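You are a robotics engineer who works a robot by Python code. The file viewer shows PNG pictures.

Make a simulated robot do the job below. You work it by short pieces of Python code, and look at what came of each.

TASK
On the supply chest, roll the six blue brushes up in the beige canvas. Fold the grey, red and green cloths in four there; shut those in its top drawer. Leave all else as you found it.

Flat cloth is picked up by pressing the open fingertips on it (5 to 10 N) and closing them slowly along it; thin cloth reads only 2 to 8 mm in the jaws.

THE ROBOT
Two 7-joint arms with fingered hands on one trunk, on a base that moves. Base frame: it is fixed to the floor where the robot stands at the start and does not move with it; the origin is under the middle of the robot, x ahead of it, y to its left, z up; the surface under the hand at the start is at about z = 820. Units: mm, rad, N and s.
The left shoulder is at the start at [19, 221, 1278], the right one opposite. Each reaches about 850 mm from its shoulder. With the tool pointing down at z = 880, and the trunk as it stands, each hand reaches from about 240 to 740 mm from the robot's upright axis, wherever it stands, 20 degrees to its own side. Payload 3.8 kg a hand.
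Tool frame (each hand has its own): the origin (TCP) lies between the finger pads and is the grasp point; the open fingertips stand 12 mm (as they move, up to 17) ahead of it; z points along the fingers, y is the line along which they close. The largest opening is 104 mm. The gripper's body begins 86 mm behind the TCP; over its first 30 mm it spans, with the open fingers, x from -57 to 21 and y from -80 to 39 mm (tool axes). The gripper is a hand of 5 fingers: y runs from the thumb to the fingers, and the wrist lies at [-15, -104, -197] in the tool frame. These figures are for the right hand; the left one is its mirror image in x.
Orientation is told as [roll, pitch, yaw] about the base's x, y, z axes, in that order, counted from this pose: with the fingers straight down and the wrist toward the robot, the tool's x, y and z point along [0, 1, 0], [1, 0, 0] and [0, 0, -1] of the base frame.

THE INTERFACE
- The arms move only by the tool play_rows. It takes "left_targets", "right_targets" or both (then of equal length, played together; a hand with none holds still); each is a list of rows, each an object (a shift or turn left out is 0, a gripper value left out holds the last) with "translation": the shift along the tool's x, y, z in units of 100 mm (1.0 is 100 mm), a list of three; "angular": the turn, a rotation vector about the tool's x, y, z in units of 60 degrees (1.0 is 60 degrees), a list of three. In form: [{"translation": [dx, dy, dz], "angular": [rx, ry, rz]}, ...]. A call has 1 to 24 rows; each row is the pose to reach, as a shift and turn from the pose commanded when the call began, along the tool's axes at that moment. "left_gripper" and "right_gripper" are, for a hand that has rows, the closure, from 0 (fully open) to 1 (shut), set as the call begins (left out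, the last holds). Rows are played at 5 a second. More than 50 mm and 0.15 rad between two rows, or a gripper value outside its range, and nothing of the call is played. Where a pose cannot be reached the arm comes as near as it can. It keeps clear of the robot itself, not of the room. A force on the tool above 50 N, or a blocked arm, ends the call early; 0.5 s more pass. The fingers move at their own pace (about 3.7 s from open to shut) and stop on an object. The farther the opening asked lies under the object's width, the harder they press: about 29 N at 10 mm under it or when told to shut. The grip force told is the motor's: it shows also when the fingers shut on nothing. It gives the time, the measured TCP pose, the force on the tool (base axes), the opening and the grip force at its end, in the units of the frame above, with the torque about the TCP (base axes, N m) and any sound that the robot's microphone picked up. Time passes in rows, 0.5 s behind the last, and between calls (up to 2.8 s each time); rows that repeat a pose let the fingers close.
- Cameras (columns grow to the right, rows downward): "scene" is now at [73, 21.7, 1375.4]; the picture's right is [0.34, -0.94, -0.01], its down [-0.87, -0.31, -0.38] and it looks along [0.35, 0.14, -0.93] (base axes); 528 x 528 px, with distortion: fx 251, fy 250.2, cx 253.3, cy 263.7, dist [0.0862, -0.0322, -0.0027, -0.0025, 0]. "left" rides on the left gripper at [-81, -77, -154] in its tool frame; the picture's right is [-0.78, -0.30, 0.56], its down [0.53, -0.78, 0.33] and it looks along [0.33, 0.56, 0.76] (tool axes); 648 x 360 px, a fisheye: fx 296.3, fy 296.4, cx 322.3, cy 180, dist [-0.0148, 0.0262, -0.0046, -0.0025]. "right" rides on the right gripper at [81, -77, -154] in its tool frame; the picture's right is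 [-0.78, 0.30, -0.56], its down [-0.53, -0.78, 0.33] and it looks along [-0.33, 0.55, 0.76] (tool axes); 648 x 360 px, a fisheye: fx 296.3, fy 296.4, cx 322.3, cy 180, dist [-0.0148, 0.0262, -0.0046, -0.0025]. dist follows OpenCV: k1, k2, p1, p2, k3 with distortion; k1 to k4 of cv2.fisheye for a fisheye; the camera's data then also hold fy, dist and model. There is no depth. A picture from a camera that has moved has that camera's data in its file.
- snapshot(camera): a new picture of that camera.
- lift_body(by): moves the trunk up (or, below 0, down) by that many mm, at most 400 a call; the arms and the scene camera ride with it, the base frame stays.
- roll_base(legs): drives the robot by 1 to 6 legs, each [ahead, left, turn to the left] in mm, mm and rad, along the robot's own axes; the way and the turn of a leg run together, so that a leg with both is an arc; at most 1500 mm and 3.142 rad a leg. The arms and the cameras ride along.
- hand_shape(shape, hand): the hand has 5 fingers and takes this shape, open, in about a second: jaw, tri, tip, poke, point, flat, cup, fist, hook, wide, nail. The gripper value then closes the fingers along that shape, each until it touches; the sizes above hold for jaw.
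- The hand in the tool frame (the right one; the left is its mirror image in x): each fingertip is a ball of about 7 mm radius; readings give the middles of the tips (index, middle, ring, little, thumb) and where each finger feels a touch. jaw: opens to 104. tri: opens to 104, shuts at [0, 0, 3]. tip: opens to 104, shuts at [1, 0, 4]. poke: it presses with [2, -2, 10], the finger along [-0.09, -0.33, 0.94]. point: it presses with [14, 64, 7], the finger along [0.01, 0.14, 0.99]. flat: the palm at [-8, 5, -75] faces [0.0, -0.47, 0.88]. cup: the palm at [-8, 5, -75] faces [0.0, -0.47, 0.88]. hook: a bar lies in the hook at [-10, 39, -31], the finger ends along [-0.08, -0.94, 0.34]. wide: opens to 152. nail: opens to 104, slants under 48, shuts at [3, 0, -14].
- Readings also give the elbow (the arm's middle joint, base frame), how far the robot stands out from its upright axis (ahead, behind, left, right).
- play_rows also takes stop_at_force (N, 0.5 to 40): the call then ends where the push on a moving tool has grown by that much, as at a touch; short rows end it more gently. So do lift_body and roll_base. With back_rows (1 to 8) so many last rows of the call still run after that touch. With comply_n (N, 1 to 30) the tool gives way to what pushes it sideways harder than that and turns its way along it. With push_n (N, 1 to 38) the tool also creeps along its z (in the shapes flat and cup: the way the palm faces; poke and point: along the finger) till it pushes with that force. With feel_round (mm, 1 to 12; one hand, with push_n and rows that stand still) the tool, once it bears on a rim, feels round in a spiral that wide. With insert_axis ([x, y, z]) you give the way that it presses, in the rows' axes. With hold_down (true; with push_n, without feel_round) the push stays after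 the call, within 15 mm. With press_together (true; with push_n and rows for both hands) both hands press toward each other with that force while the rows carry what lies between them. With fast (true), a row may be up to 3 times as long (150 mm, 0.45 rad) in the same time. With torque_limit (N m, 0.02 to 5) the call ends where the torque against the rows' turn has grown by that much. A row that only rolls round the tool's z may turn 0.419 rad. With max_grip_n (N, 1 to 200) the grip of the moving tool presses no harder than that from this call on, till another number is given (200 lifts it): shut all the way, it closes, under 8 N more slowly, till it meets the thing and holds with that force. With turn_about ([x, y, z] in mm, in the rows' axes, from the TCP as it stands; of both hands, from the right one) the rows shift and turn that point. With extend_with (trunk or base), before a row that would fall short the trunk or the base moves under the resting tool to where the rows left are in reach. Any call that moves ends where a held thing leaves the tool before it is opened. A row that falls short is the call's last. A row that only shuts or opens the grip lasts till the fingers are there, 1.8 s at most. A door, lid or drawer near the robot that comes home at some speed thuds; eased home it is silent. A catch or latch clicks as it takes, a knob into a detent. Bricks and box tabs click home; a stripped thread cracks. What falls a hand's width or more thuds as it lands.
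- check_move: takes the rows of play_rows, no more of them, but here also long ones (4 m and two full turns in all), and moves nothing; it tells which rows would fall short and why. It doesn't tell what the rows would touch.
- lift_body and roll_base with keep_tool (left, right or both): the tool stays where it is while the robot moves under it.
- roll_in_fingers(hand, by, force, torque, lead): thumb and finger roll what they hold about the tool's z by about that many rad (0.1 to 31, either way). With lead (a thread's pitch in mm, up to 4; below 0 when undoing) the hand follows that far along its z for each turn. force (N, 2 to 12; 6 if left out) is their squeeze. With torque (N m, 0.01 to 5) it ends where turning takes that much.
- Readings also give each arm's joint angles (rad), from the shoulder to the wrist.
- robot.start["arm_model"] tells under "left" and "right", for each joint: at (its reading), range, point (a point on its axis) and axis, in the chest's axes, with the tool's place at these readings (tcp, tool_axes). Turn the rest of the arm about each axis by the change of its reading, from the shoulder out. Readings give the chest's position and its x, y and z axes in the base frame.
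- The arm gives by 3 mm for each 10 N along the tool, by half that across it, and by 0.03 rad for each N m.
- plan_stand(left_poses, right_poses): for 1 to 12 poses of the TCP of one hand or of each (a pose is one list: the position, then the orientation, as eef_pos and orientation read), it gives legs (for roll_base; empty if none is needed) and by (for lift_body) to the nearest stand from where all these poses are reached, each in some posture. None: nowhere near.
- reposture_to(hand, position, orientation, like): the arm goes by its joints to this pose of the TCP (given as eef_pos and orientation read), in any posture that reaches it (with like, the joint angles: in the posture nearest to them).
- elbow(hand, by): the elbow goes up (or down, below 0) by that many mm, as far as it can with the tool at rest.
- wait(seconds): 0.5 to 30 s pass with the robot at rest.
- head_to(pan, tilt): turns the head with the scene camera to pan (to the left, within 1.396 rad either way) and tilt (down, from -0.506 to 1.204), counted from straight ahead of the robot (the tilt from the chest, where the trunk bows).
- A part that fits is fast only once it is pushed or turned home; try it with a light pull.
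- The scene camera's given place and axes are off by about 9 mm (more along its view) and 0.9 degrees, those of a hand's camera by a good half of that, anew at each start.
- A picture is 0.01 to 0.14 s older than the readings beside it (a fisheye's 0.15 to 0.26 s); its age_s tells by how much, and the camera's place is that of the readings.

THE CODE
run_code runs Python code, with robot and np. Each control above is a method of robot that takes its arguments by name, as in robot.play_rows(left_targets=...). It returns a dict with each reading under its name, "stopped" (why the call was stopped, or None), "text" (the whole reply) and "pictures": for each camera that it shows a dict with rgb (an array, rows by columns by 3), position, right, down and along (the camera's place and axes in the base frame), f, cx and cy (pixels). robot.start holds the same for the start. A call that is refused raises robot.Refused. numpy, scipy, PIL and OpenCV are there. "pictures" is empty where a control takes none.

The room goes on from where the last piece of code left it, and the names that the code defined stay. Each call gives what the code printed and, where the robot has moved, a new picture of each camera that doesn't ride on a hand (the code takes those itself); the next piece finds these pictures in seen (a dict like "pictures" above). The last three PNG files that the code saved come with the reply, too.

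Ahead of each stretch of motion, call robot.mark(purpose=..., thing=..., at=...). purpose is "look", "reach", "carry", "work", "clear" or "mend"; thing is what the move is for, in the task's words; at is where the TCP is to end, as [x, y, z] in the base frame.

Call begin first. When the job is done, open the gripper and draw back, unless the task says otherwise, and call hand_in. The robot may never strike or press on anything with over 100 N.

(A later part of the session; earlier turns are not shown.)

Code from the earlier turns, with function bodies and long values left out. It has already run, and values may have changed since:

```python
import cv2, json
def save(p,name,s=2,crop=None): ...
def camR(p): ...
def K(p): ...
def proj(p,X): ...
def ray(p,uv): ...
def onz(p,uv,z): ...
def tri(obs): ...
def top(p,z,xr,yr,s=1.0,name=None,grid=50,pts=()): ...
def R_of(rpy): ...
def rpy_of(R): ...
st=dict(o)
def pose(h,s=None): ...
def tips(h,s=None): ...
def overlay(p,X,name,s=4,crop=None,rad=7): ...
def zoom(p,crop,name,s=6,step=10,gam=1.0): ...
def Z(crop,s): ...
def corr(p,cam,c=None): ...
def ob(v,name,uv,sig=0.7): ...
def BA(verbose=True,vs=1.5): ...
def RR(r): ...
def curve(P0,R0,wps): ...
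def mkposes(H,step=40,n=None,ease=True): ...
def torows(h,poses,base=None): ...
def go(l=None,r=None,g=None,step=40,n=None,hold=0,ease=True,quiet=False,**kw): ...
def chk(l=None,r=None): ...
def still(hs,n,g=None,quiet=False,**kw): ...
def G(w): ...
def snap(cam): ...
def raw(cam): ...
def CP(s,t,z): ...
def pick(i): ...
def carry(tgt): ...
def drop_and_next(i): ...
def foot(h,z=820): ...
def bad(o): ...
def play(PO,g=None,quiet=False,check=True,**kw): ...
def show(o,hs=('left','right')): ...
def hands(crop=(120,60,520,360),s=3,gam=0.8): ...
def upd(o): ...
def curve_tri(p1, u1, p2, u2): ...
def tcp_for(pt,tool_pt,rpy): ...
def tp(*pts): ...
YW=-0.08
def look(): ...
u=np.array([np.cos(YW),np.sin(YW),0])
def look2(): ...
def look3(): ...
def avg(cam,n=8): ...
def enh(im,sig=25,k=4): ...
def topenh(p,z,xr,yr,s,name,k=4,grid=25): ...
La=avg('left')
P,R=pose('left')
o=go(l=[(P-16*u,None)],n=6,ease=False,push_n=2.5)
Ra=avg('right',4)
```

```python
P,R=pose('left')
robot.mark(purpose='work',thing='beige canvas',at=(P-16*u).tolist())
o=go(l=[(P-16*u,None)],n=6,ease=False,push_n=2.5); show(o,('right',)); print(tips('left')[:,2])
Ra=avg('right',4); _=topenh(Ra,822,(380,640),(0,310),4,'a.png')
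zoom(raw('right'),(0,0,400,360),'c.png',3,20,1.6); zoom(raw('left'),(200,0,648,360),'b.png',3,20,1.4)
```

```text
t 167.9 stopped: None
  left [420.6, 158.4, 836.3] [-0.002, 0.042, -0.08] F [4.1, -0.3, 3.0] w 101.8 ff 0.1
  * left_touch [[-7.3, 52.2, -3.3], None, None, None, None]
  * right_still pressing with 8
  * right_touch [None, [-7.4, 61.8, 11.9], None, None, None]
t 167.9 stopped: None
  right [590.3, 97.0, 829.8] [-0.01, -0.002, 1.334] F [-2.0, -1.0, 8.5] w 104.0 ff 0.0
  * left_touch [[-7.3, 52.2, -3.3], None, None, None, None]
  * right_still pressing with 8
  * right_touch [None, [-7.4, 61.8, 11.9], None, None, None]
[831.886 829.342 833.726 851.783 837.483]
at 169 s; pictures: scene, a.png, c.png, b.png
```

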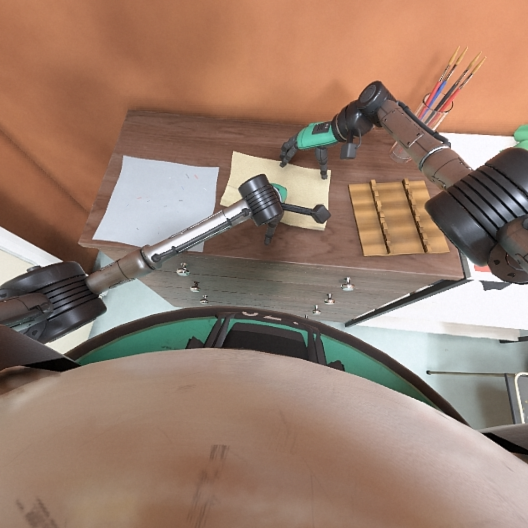

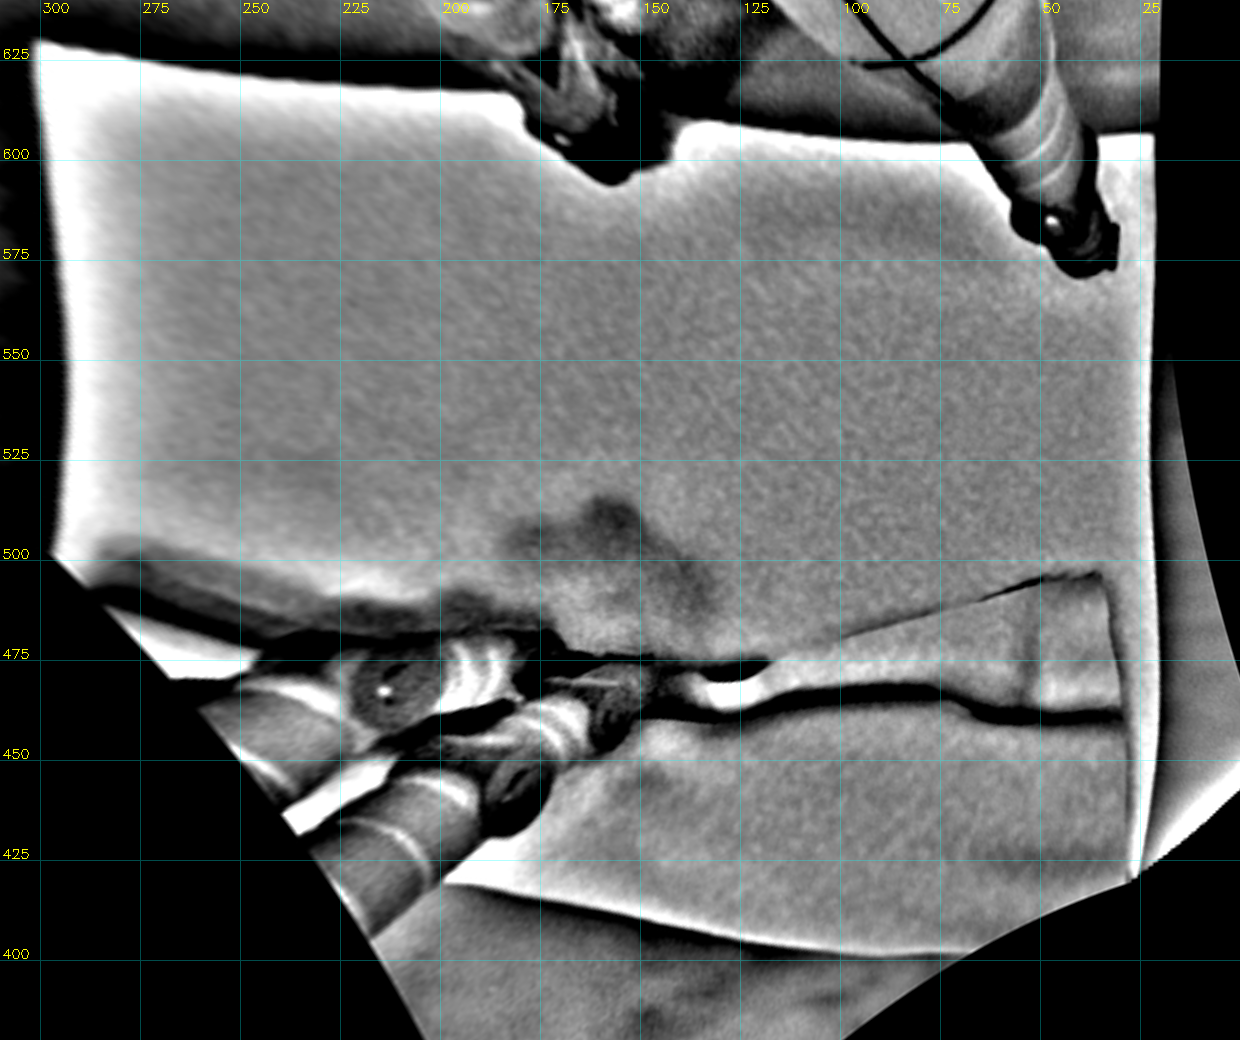

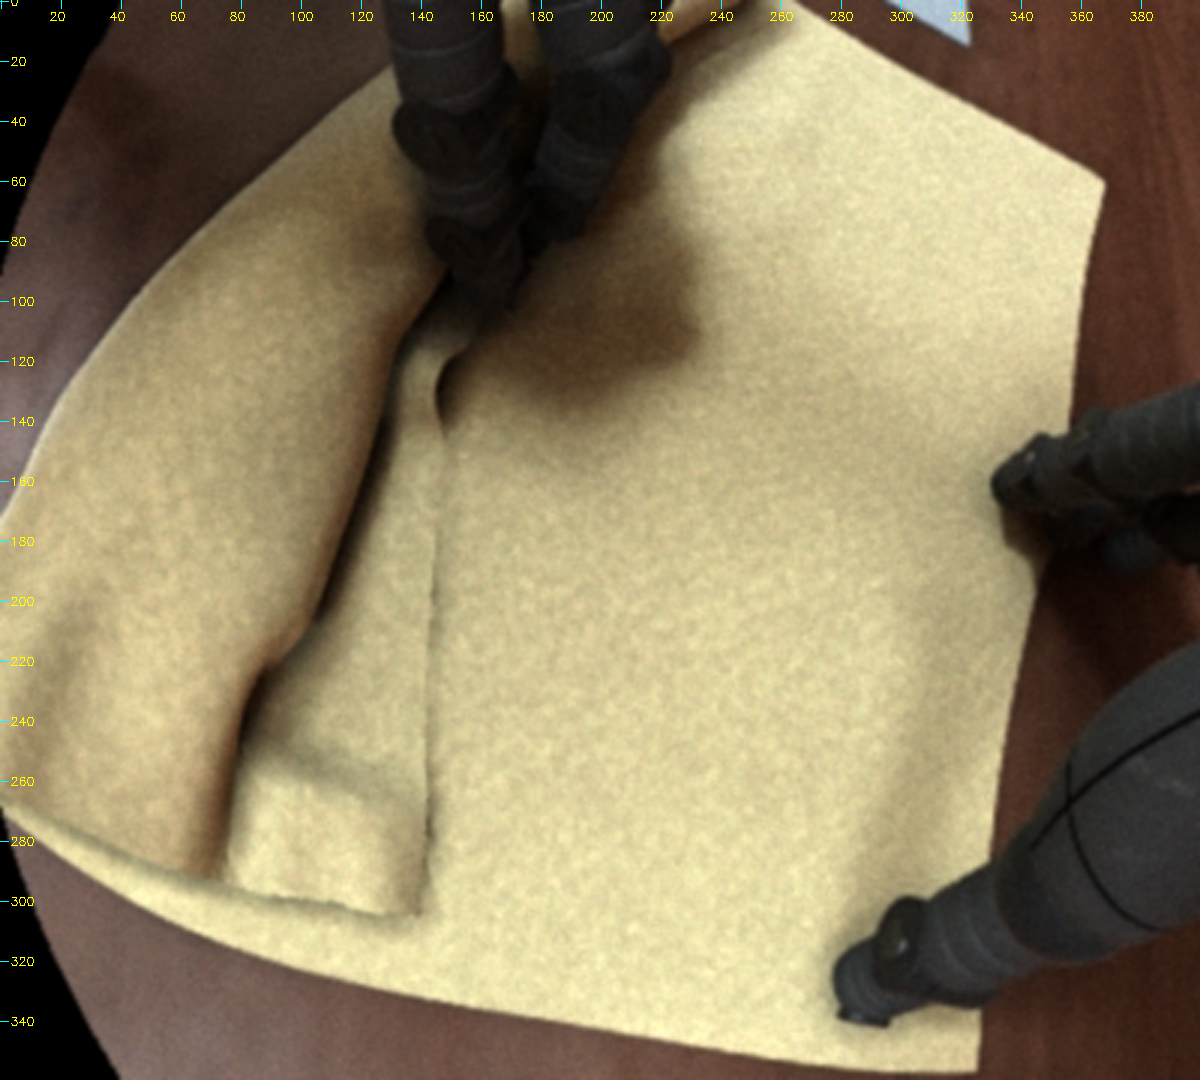

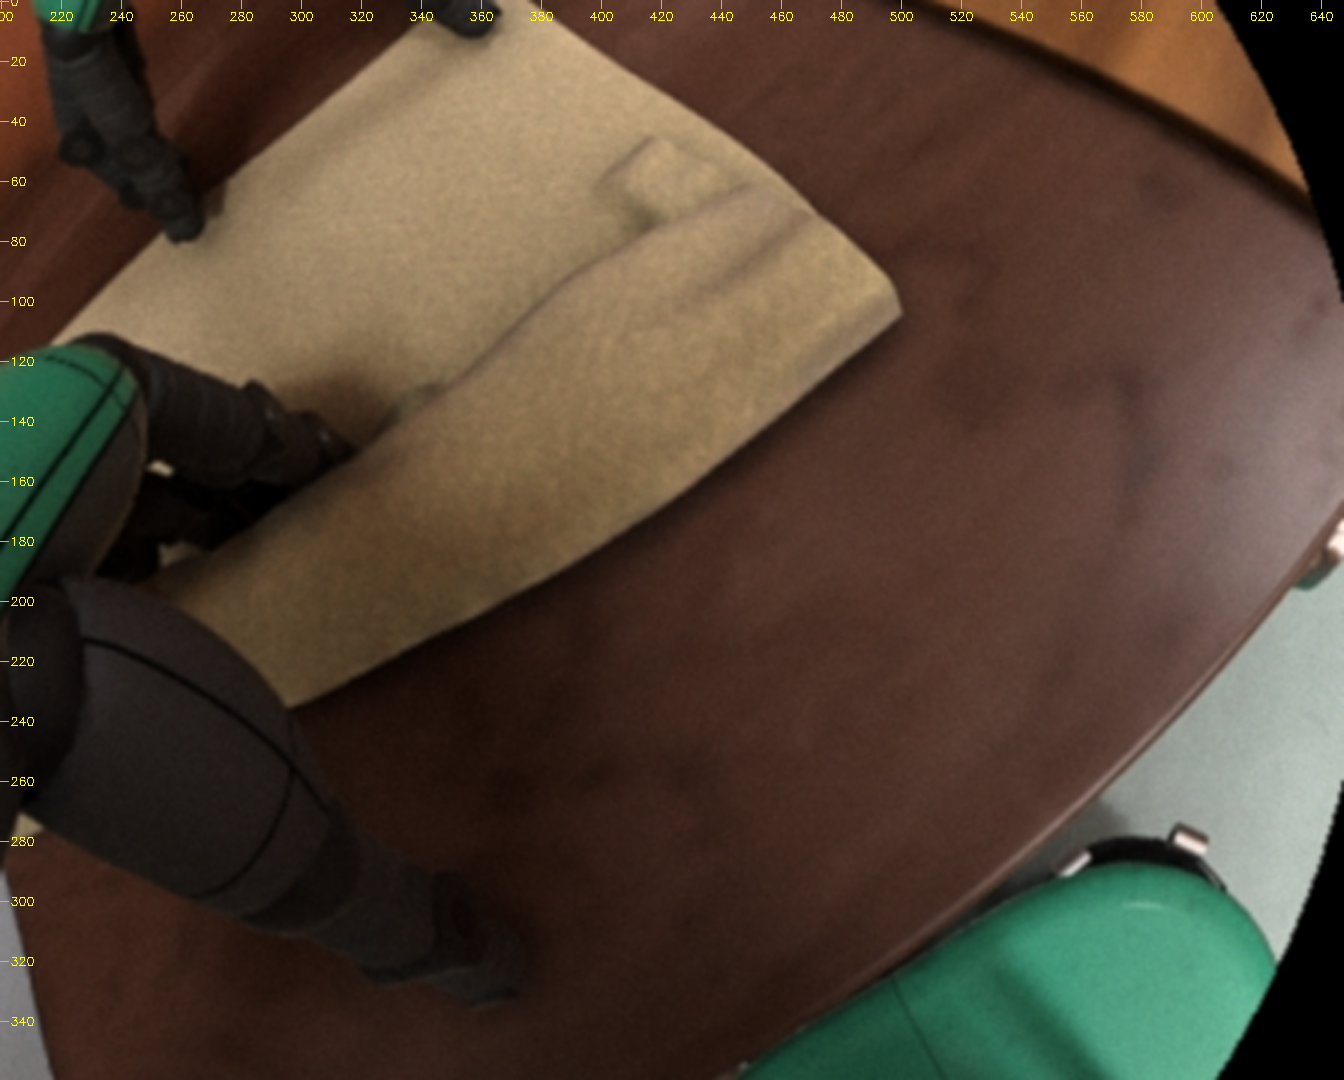

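```python
P,R=pose('left'); f0=tips('left')[:2].mean(0); print(f0)
robot.mark(purpose='reach',thing='beige canvas',at=[445,157,850])
o=go(l=[(P+2*u+[0,0,3.5],None),(P+12*u+[0,0,6],None),(P+20*u+[0,0,24],[0,-0.05,YW])],n=5,ease=False)
Ra=avg('right',4); _=topenh(Ra,822,(380,640),(0,310),4,'a.png')
zoom(raw('right'),(0,0,400,360),'c.png',3,20,1.6); La=avg('left',3); La['rgb']=La['rgb'].astype(np.uint8); zoom(La,(200,0,648,360),'b.png',3,20,1.4)
```

```text
[479.594 156.423 830.614]
t 170.7 stopped: None
  left [439.9, 156.2, 858.7] [-0.002, -0.044, -0.08] F [0.0, 0.2, -0.3] w 103.0 ff 0.0
  * right_still pressing with 8
  * right_touch [None, [-7.0, 62.0, 12.1], None, None, None]
at 171 s; pictures: scene, a.png, c.png, b.png
```

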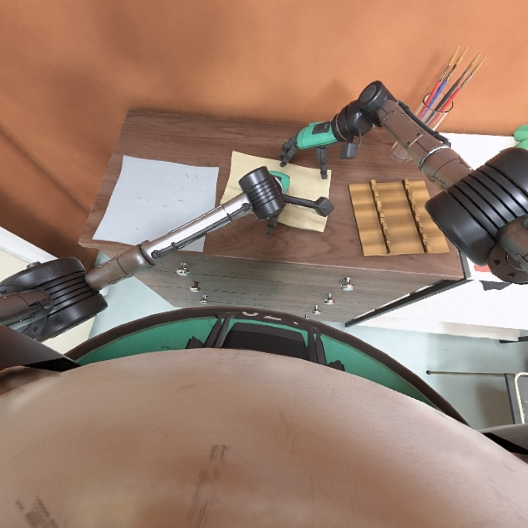

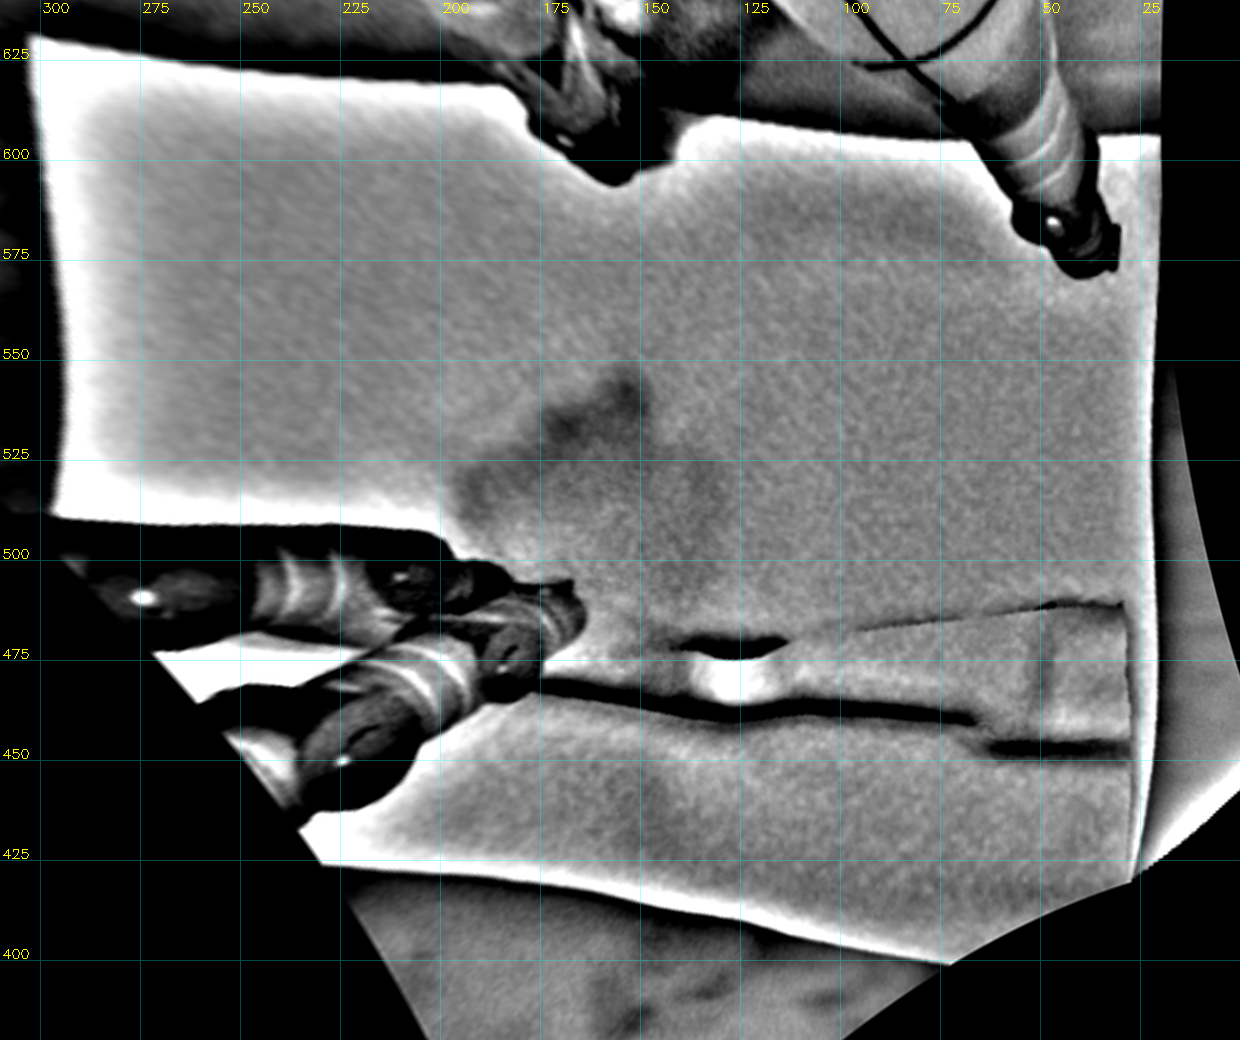

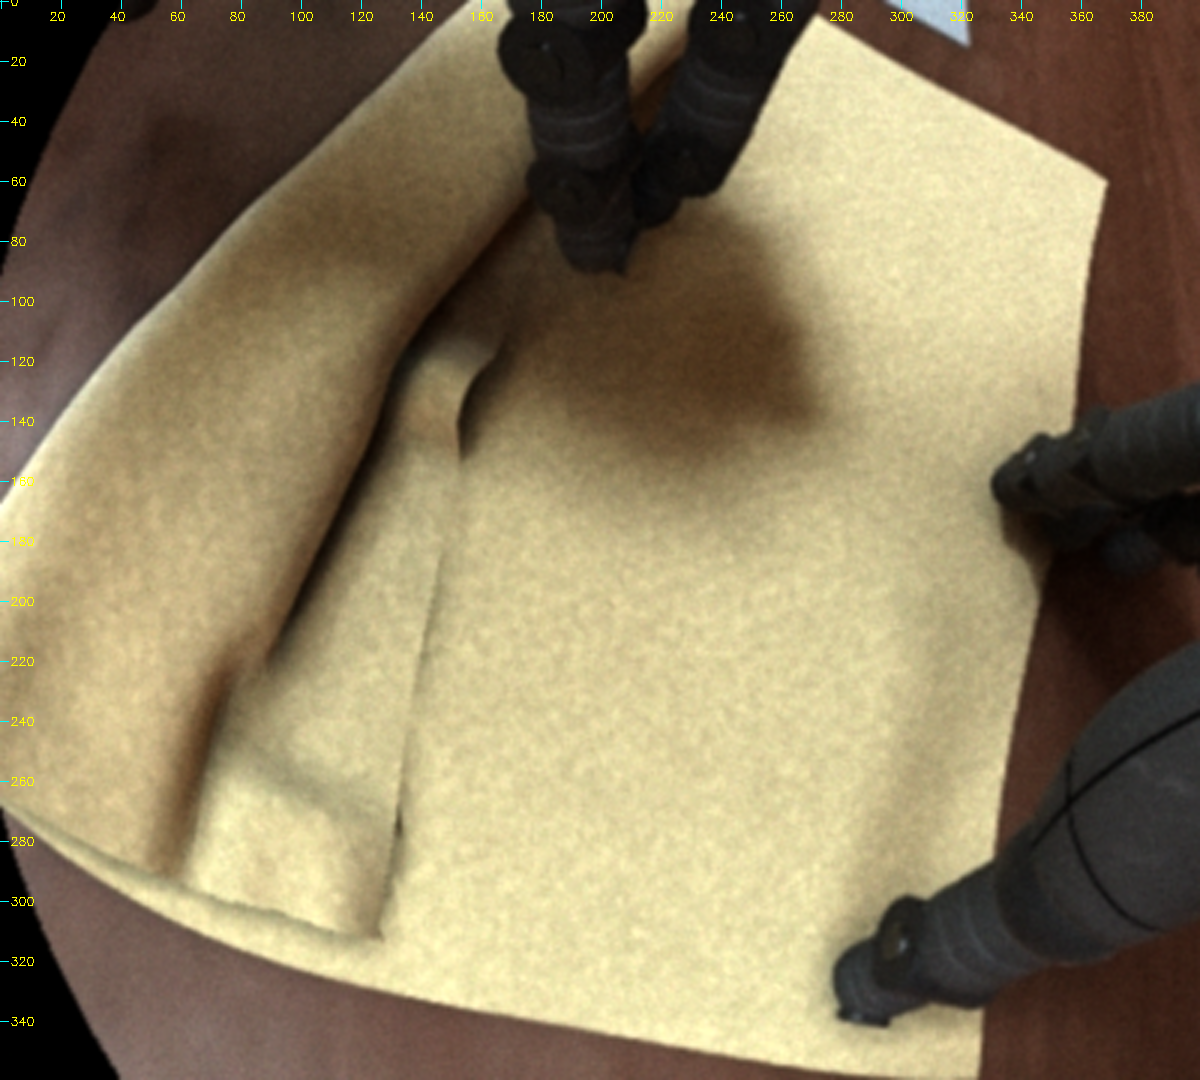

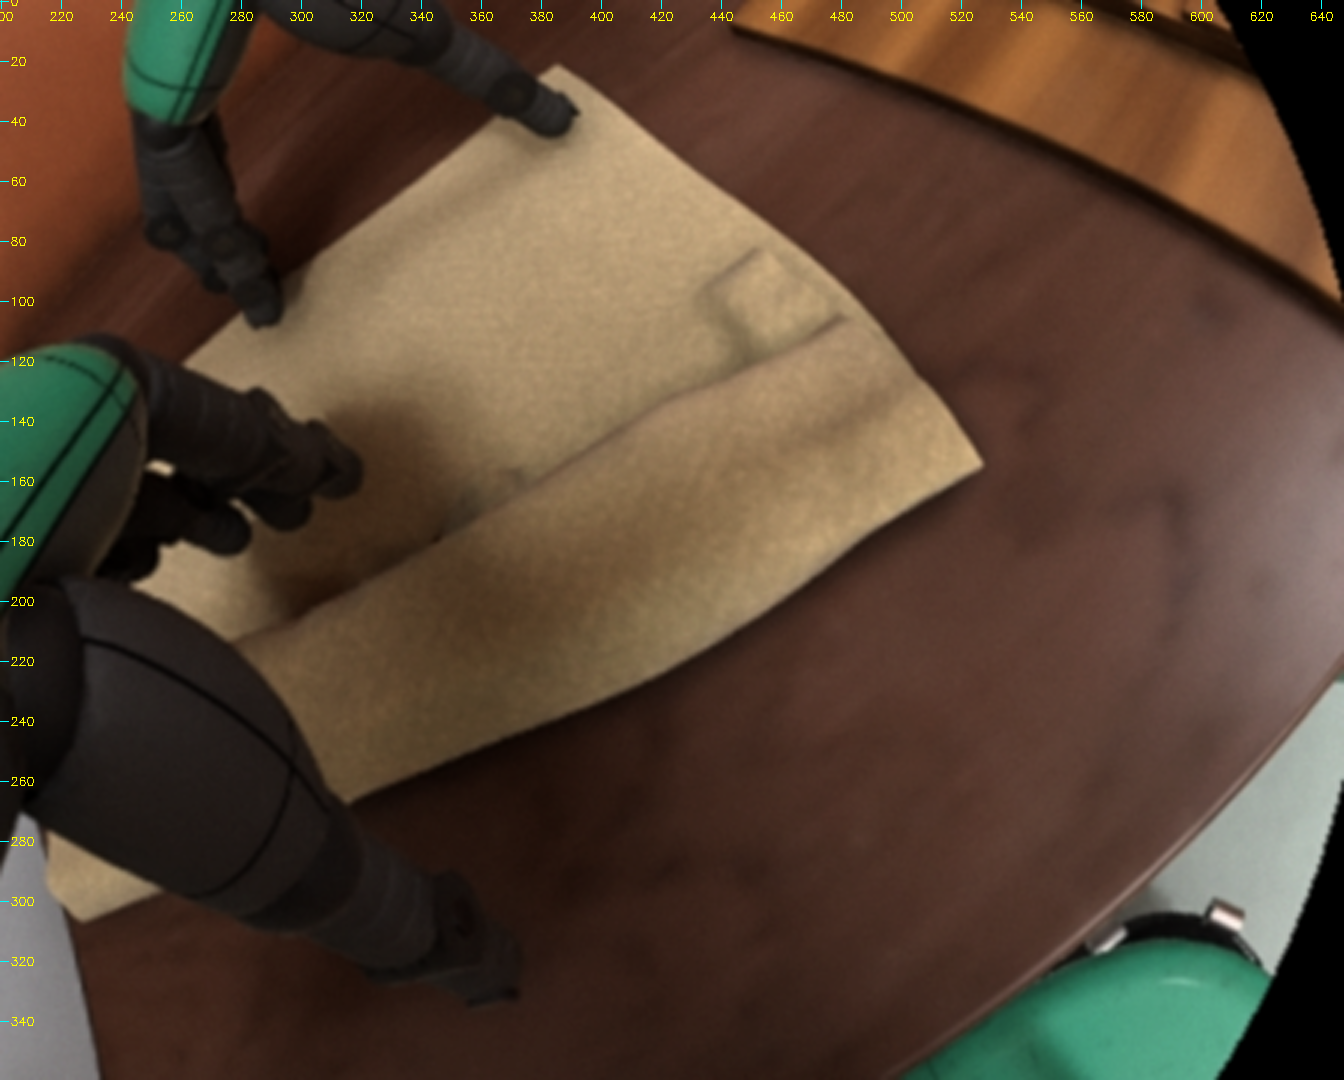

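```python
MF=np.array([11,97.5,-22.5]); q=[-0.03,-0.44,YW]
P,R=pose('left'); PR,_=pose('right')
robot.mark(purpose='reach',thing='beige canvas',at=tcp_for([474,158,856],MF,q).tolist())
o=go(l=[(P+[-3,0,14],None),([400,150,872],[0,-0.2,YW])],r=[(PR+[0,0,22],None),([555,-5,880],[0,0,1.3])],n=6,quiet=True)
o=upd(robot.hand_shape(shape='flat',hand='left'))
o=go(l=[(tcp_for([476,158,890],MF,q),q),(tcp_for([474,158,858],MF,q),q)],n=6,hold=1)
o=still(['left'],7,push_n=2.5); print(tips('left'),o['left_torque'])
def look4():
    Ra=avg('right',3); _=topenh(Ra,824,(380,660),(0,310),4,'a.png')
    zoom(raw('right'),(0,0,400,360),'c.png',3,20,1.6)
    top(snap('scene'),830,(360,700),(-30,340),3.4,'b.png',grid=25)
look4()
```

```text
t 175.8 stopped: None
  left [394.9, 152.6, 796.7] [-0.03, -0.445, -0.077] F [0.2, 0.1, -0.2] w 0.0 ff 0.0
t 177.4 stopped: None
  left [394.3, 152.5, 790.1] [-0.03, -0.445, -0.077] F [0.4, 0.2, 0.1] w 0.0 ff 0.1
  * left_mean force [0.31, 0.1, -0.13]
[[469.223 135.005 849.477]
 [482.54  157.306 853.11 ]
 [474.417 179.726 852.801]
 [450.935 203.663 850.   ]
 [421.599 111.126 858.77 ]] [-0.02, 0.02, -0.02]
at 177 s; pictures: scene, a.png, c.png, b.png
```

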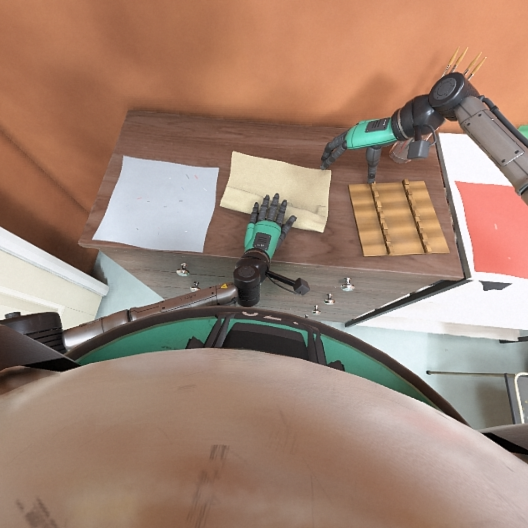

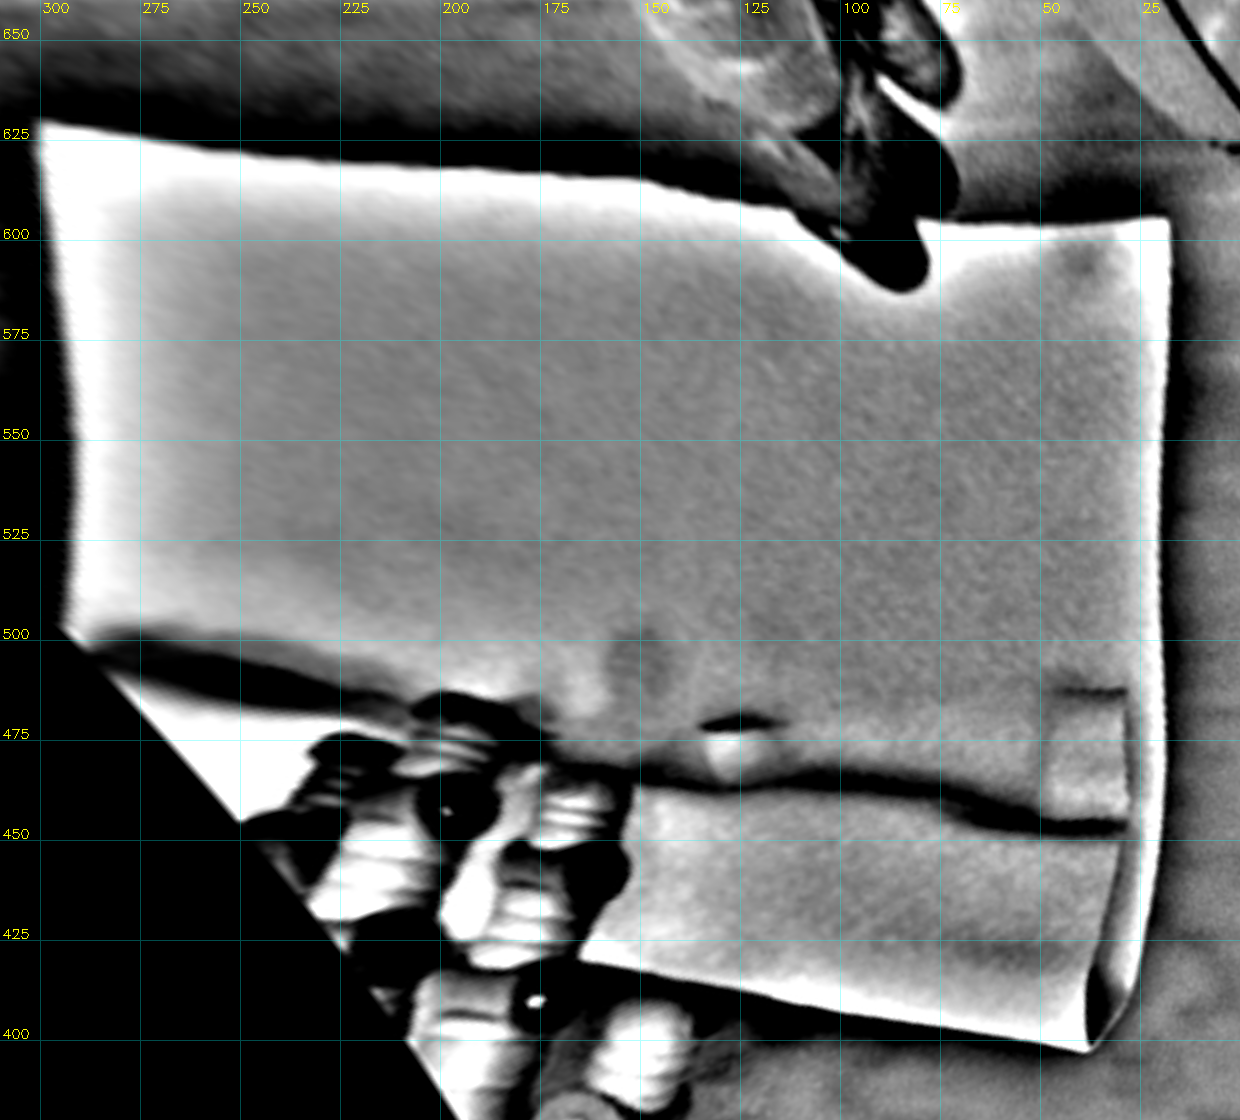

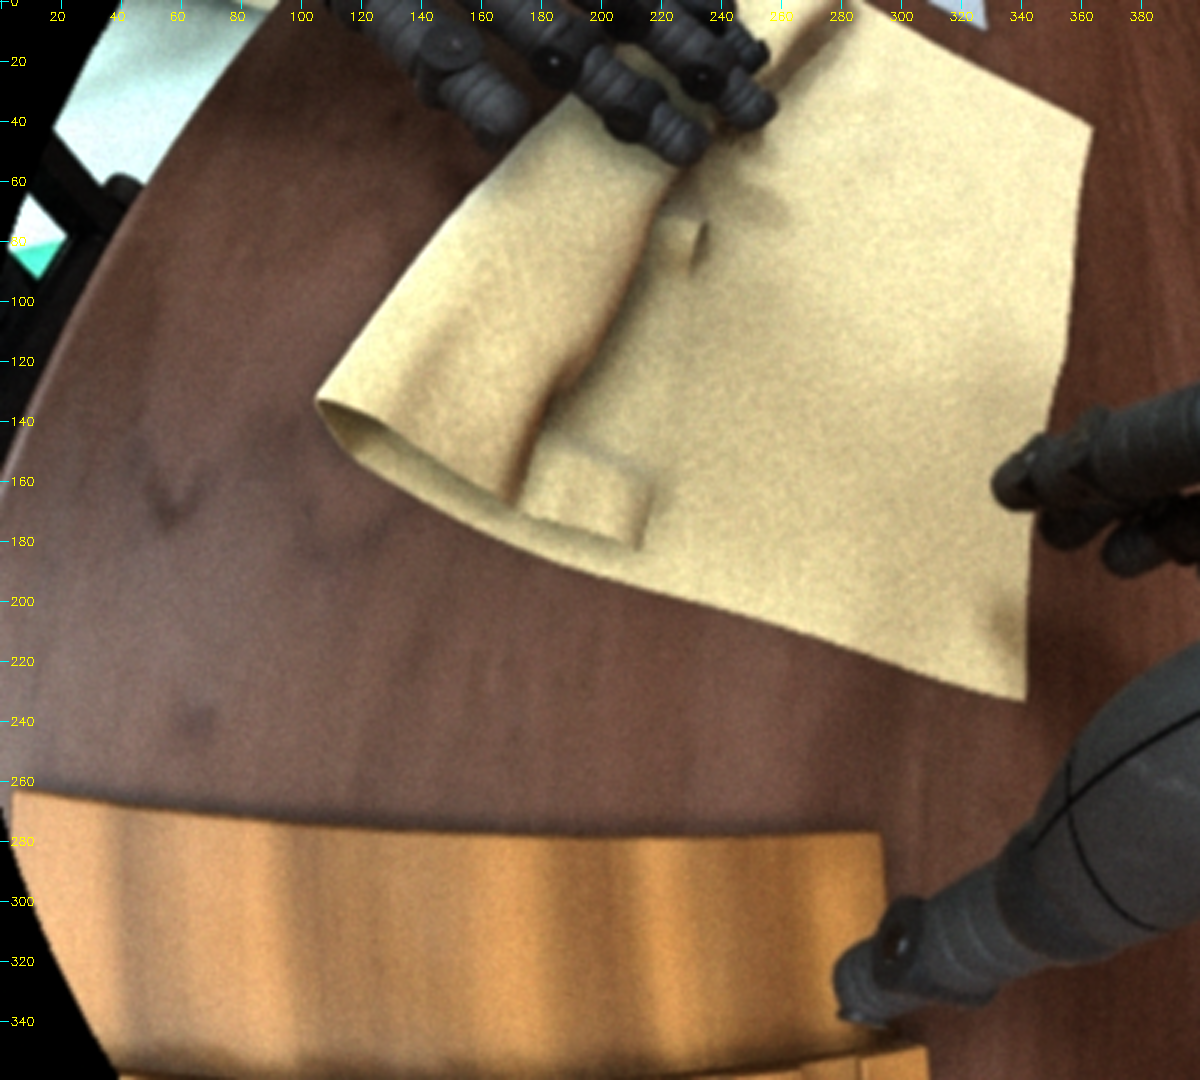

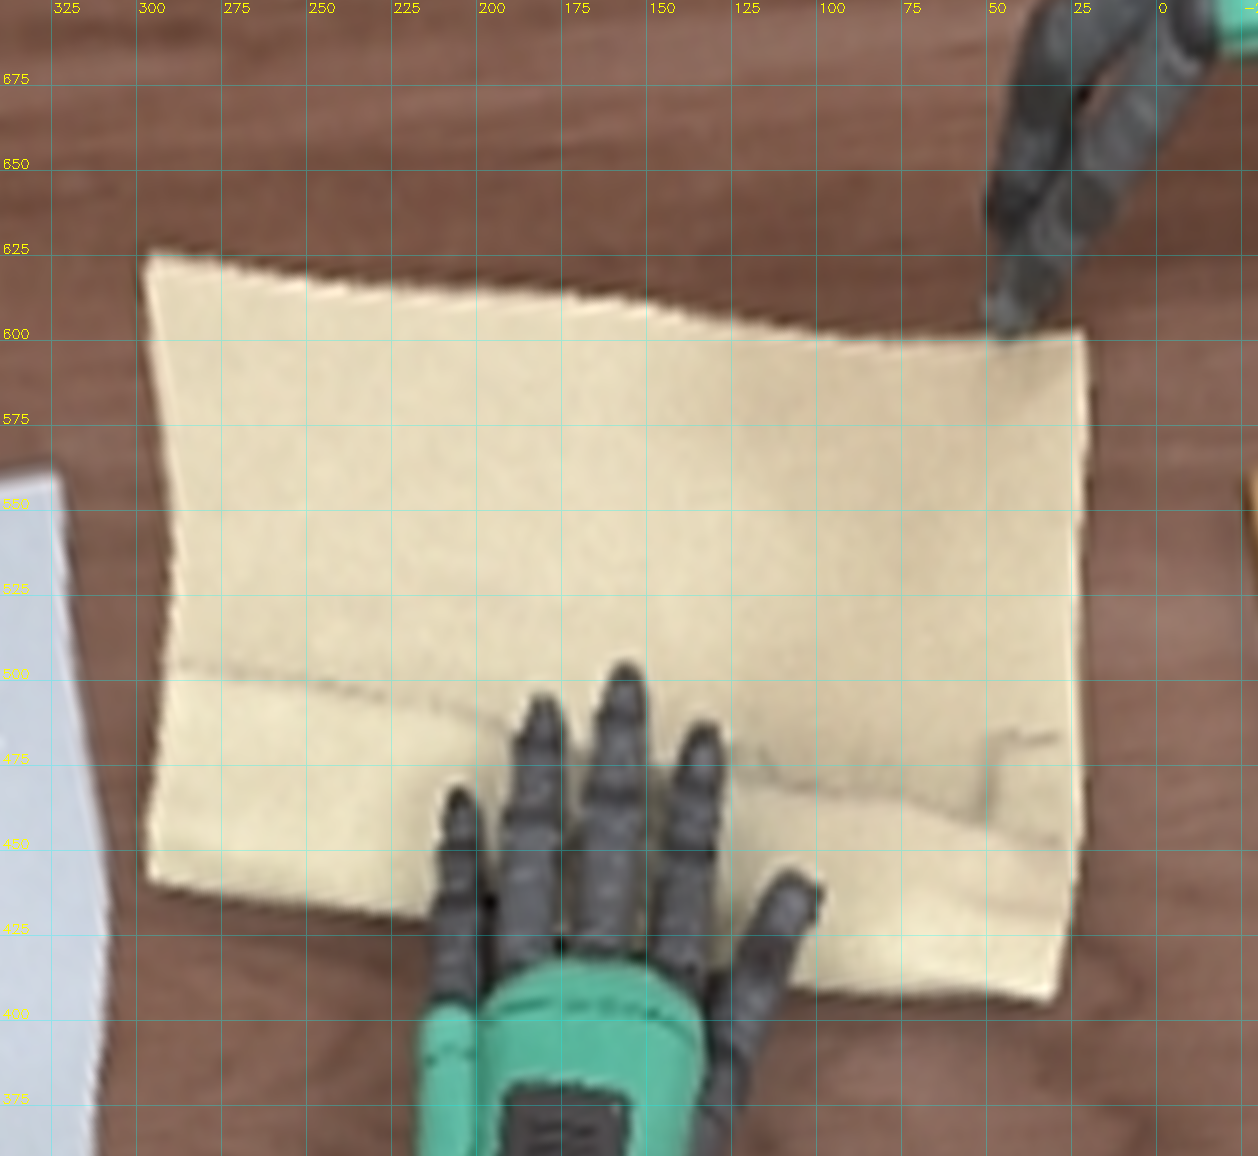

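```python
o=still(['left'],3,push_n=2,quiet=True); P,R=pose('left'); print(P,o['left_force'])
robot.mark(purpose='work',thing='beige canvas',at=(P+40*u).tolist())
o=go(l=[(P+40*u,None)],n=12,ease=False,push_n=2); print(tips('left')[:,2],o['left_torque'])
look4()
```

```text
[393.6 152.9 787.1] [0.0, 0.1, 0.5]
t 181.6 stopped: None
  left [433.9, 149.5, 782.8] [-0.029, -0.445, -0.075] F [0.0, -0.1, 0.6] w 0.0 ff 0.1
[848.156 845.82  845.531 847.123 851.352] [-0.03, -0.07, -0.02]
at 182 s; pictures: scene, a.png, c.png, b.png
```

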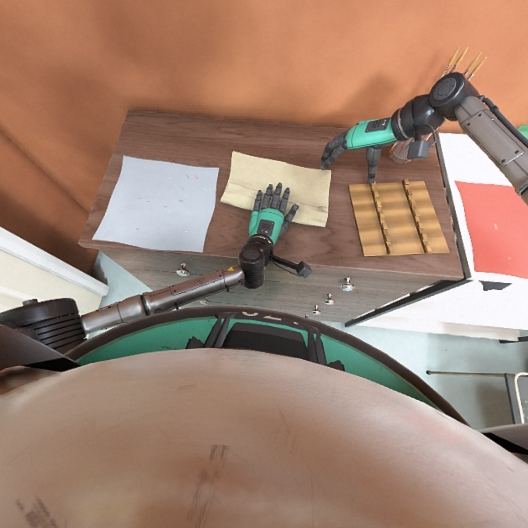

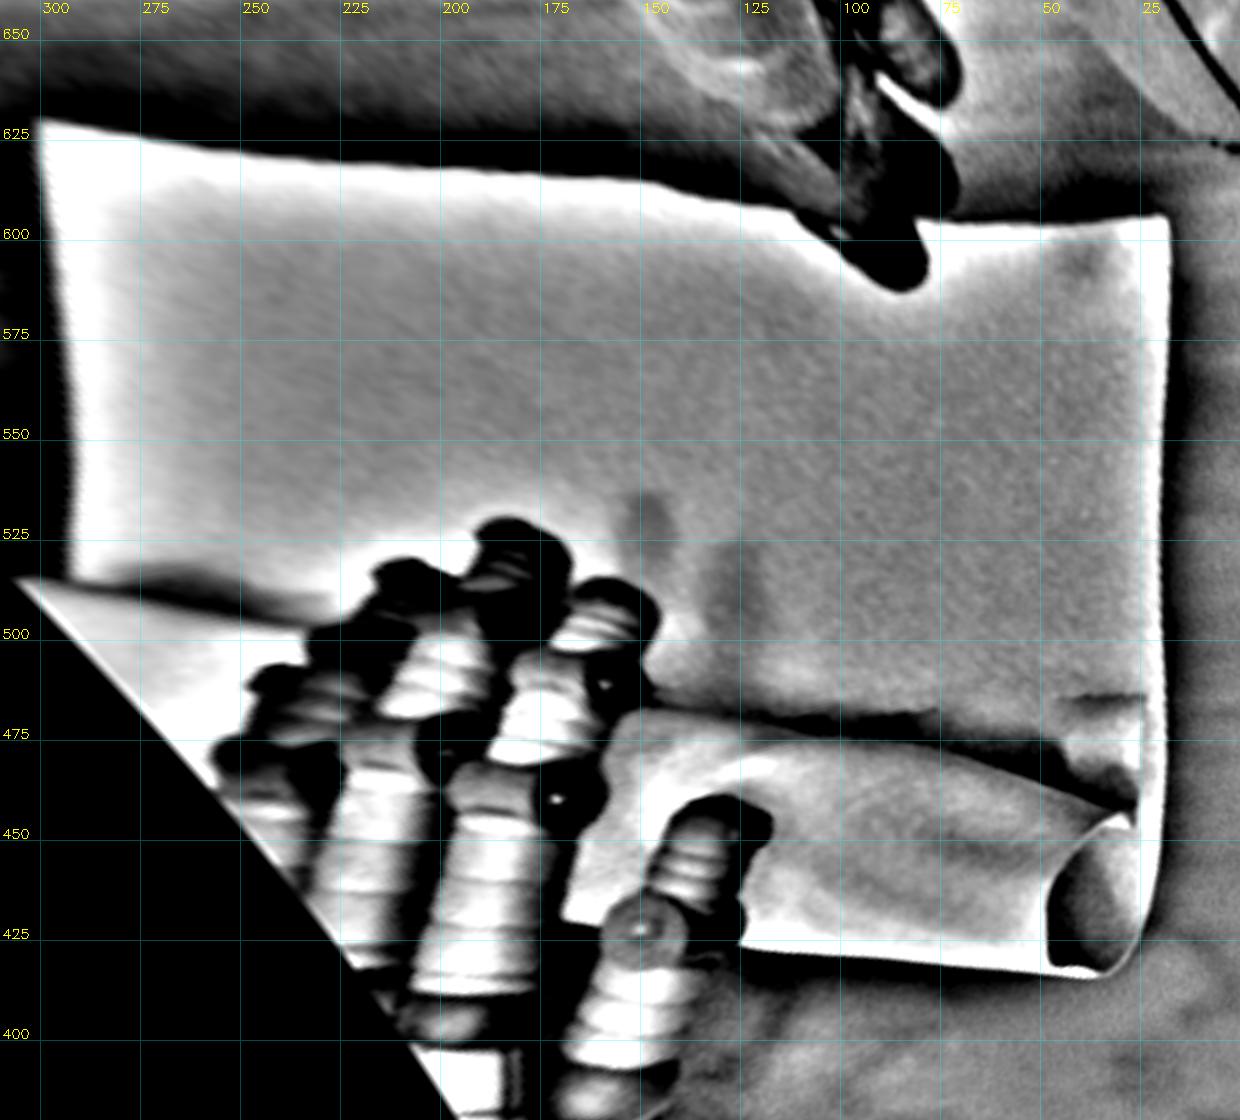

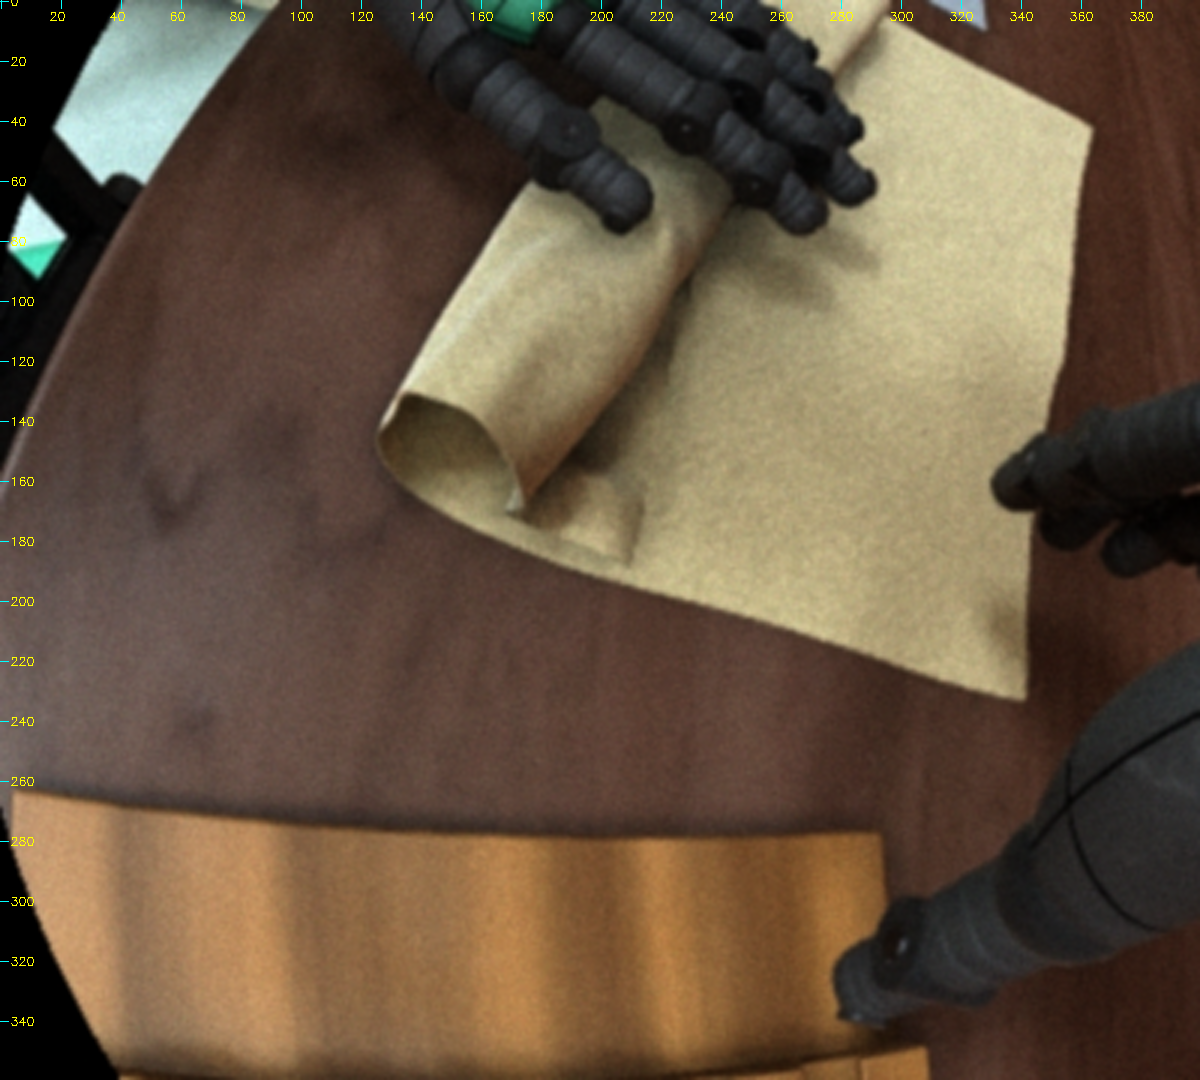

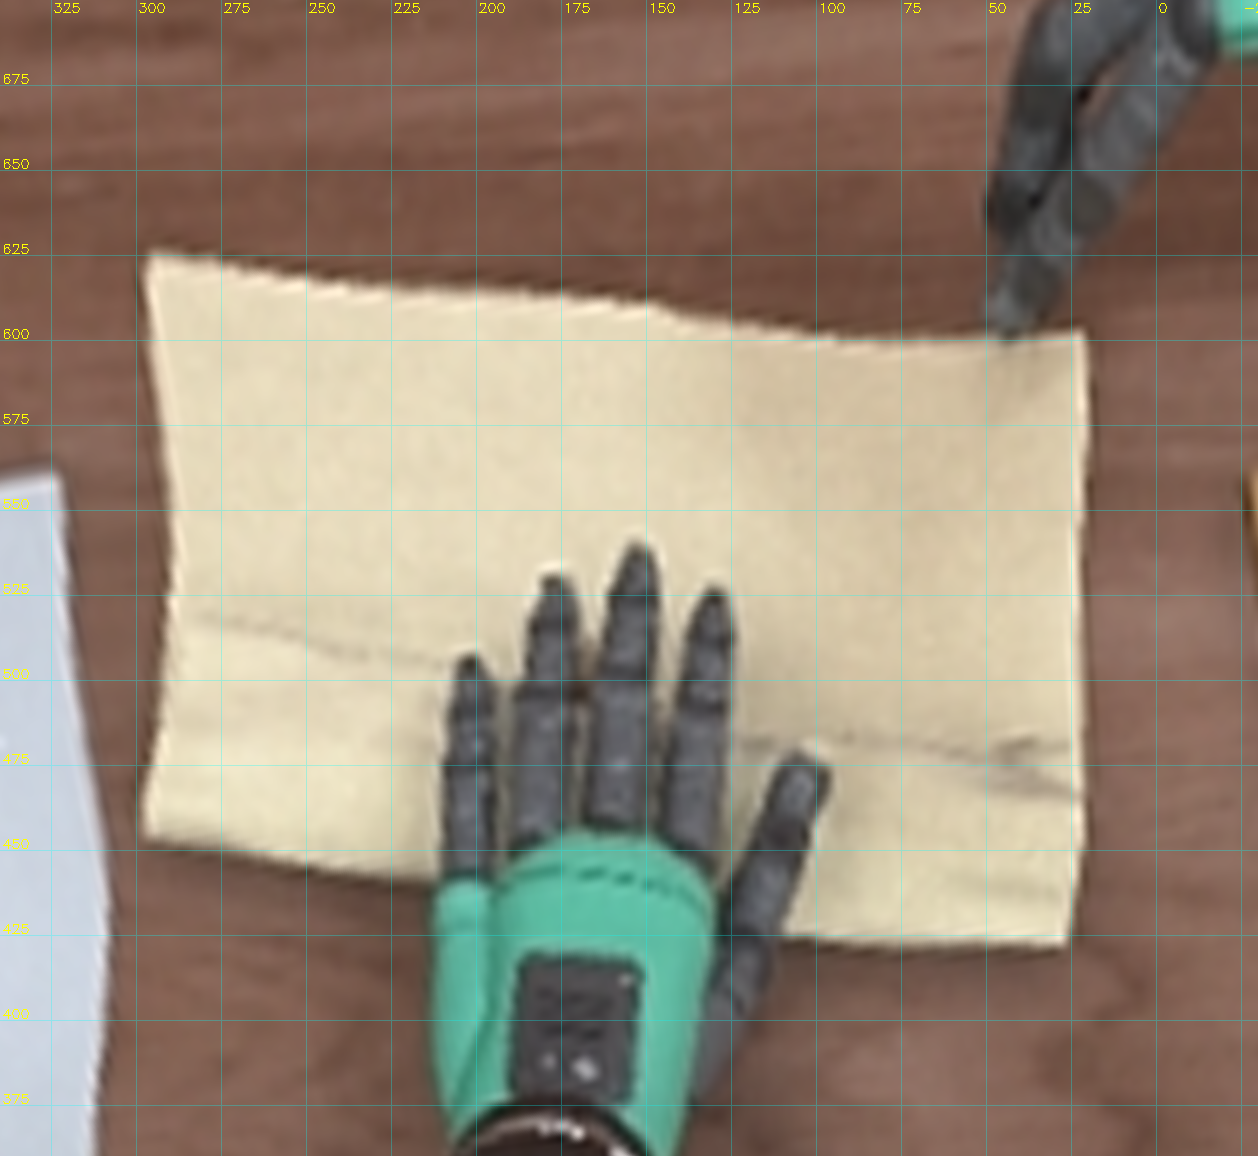

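```python
P,R=pose('left')
robot.mark(purpose='work',thing='beige canvas',at=(P+45*u).tolist())
o=go(l=[(P+45*u,None)],n=13,ease=False,push_n=2); print(tips('left')[:,2],o['left_torque'])
look4()
```

```text
t 184.9 stopped: None
  left [478.0, 145.6, 781.9] [-0.033, -0.449, -0.075] F [-0.9, 0.2, 2.7] w 0.0 ff 0.1
[847.605 845.228 844.822 846.103 850.454] [-0.16, -0.18, -0.06]
at 185 s; pictures: scene, a.png, c.png, b.png
```

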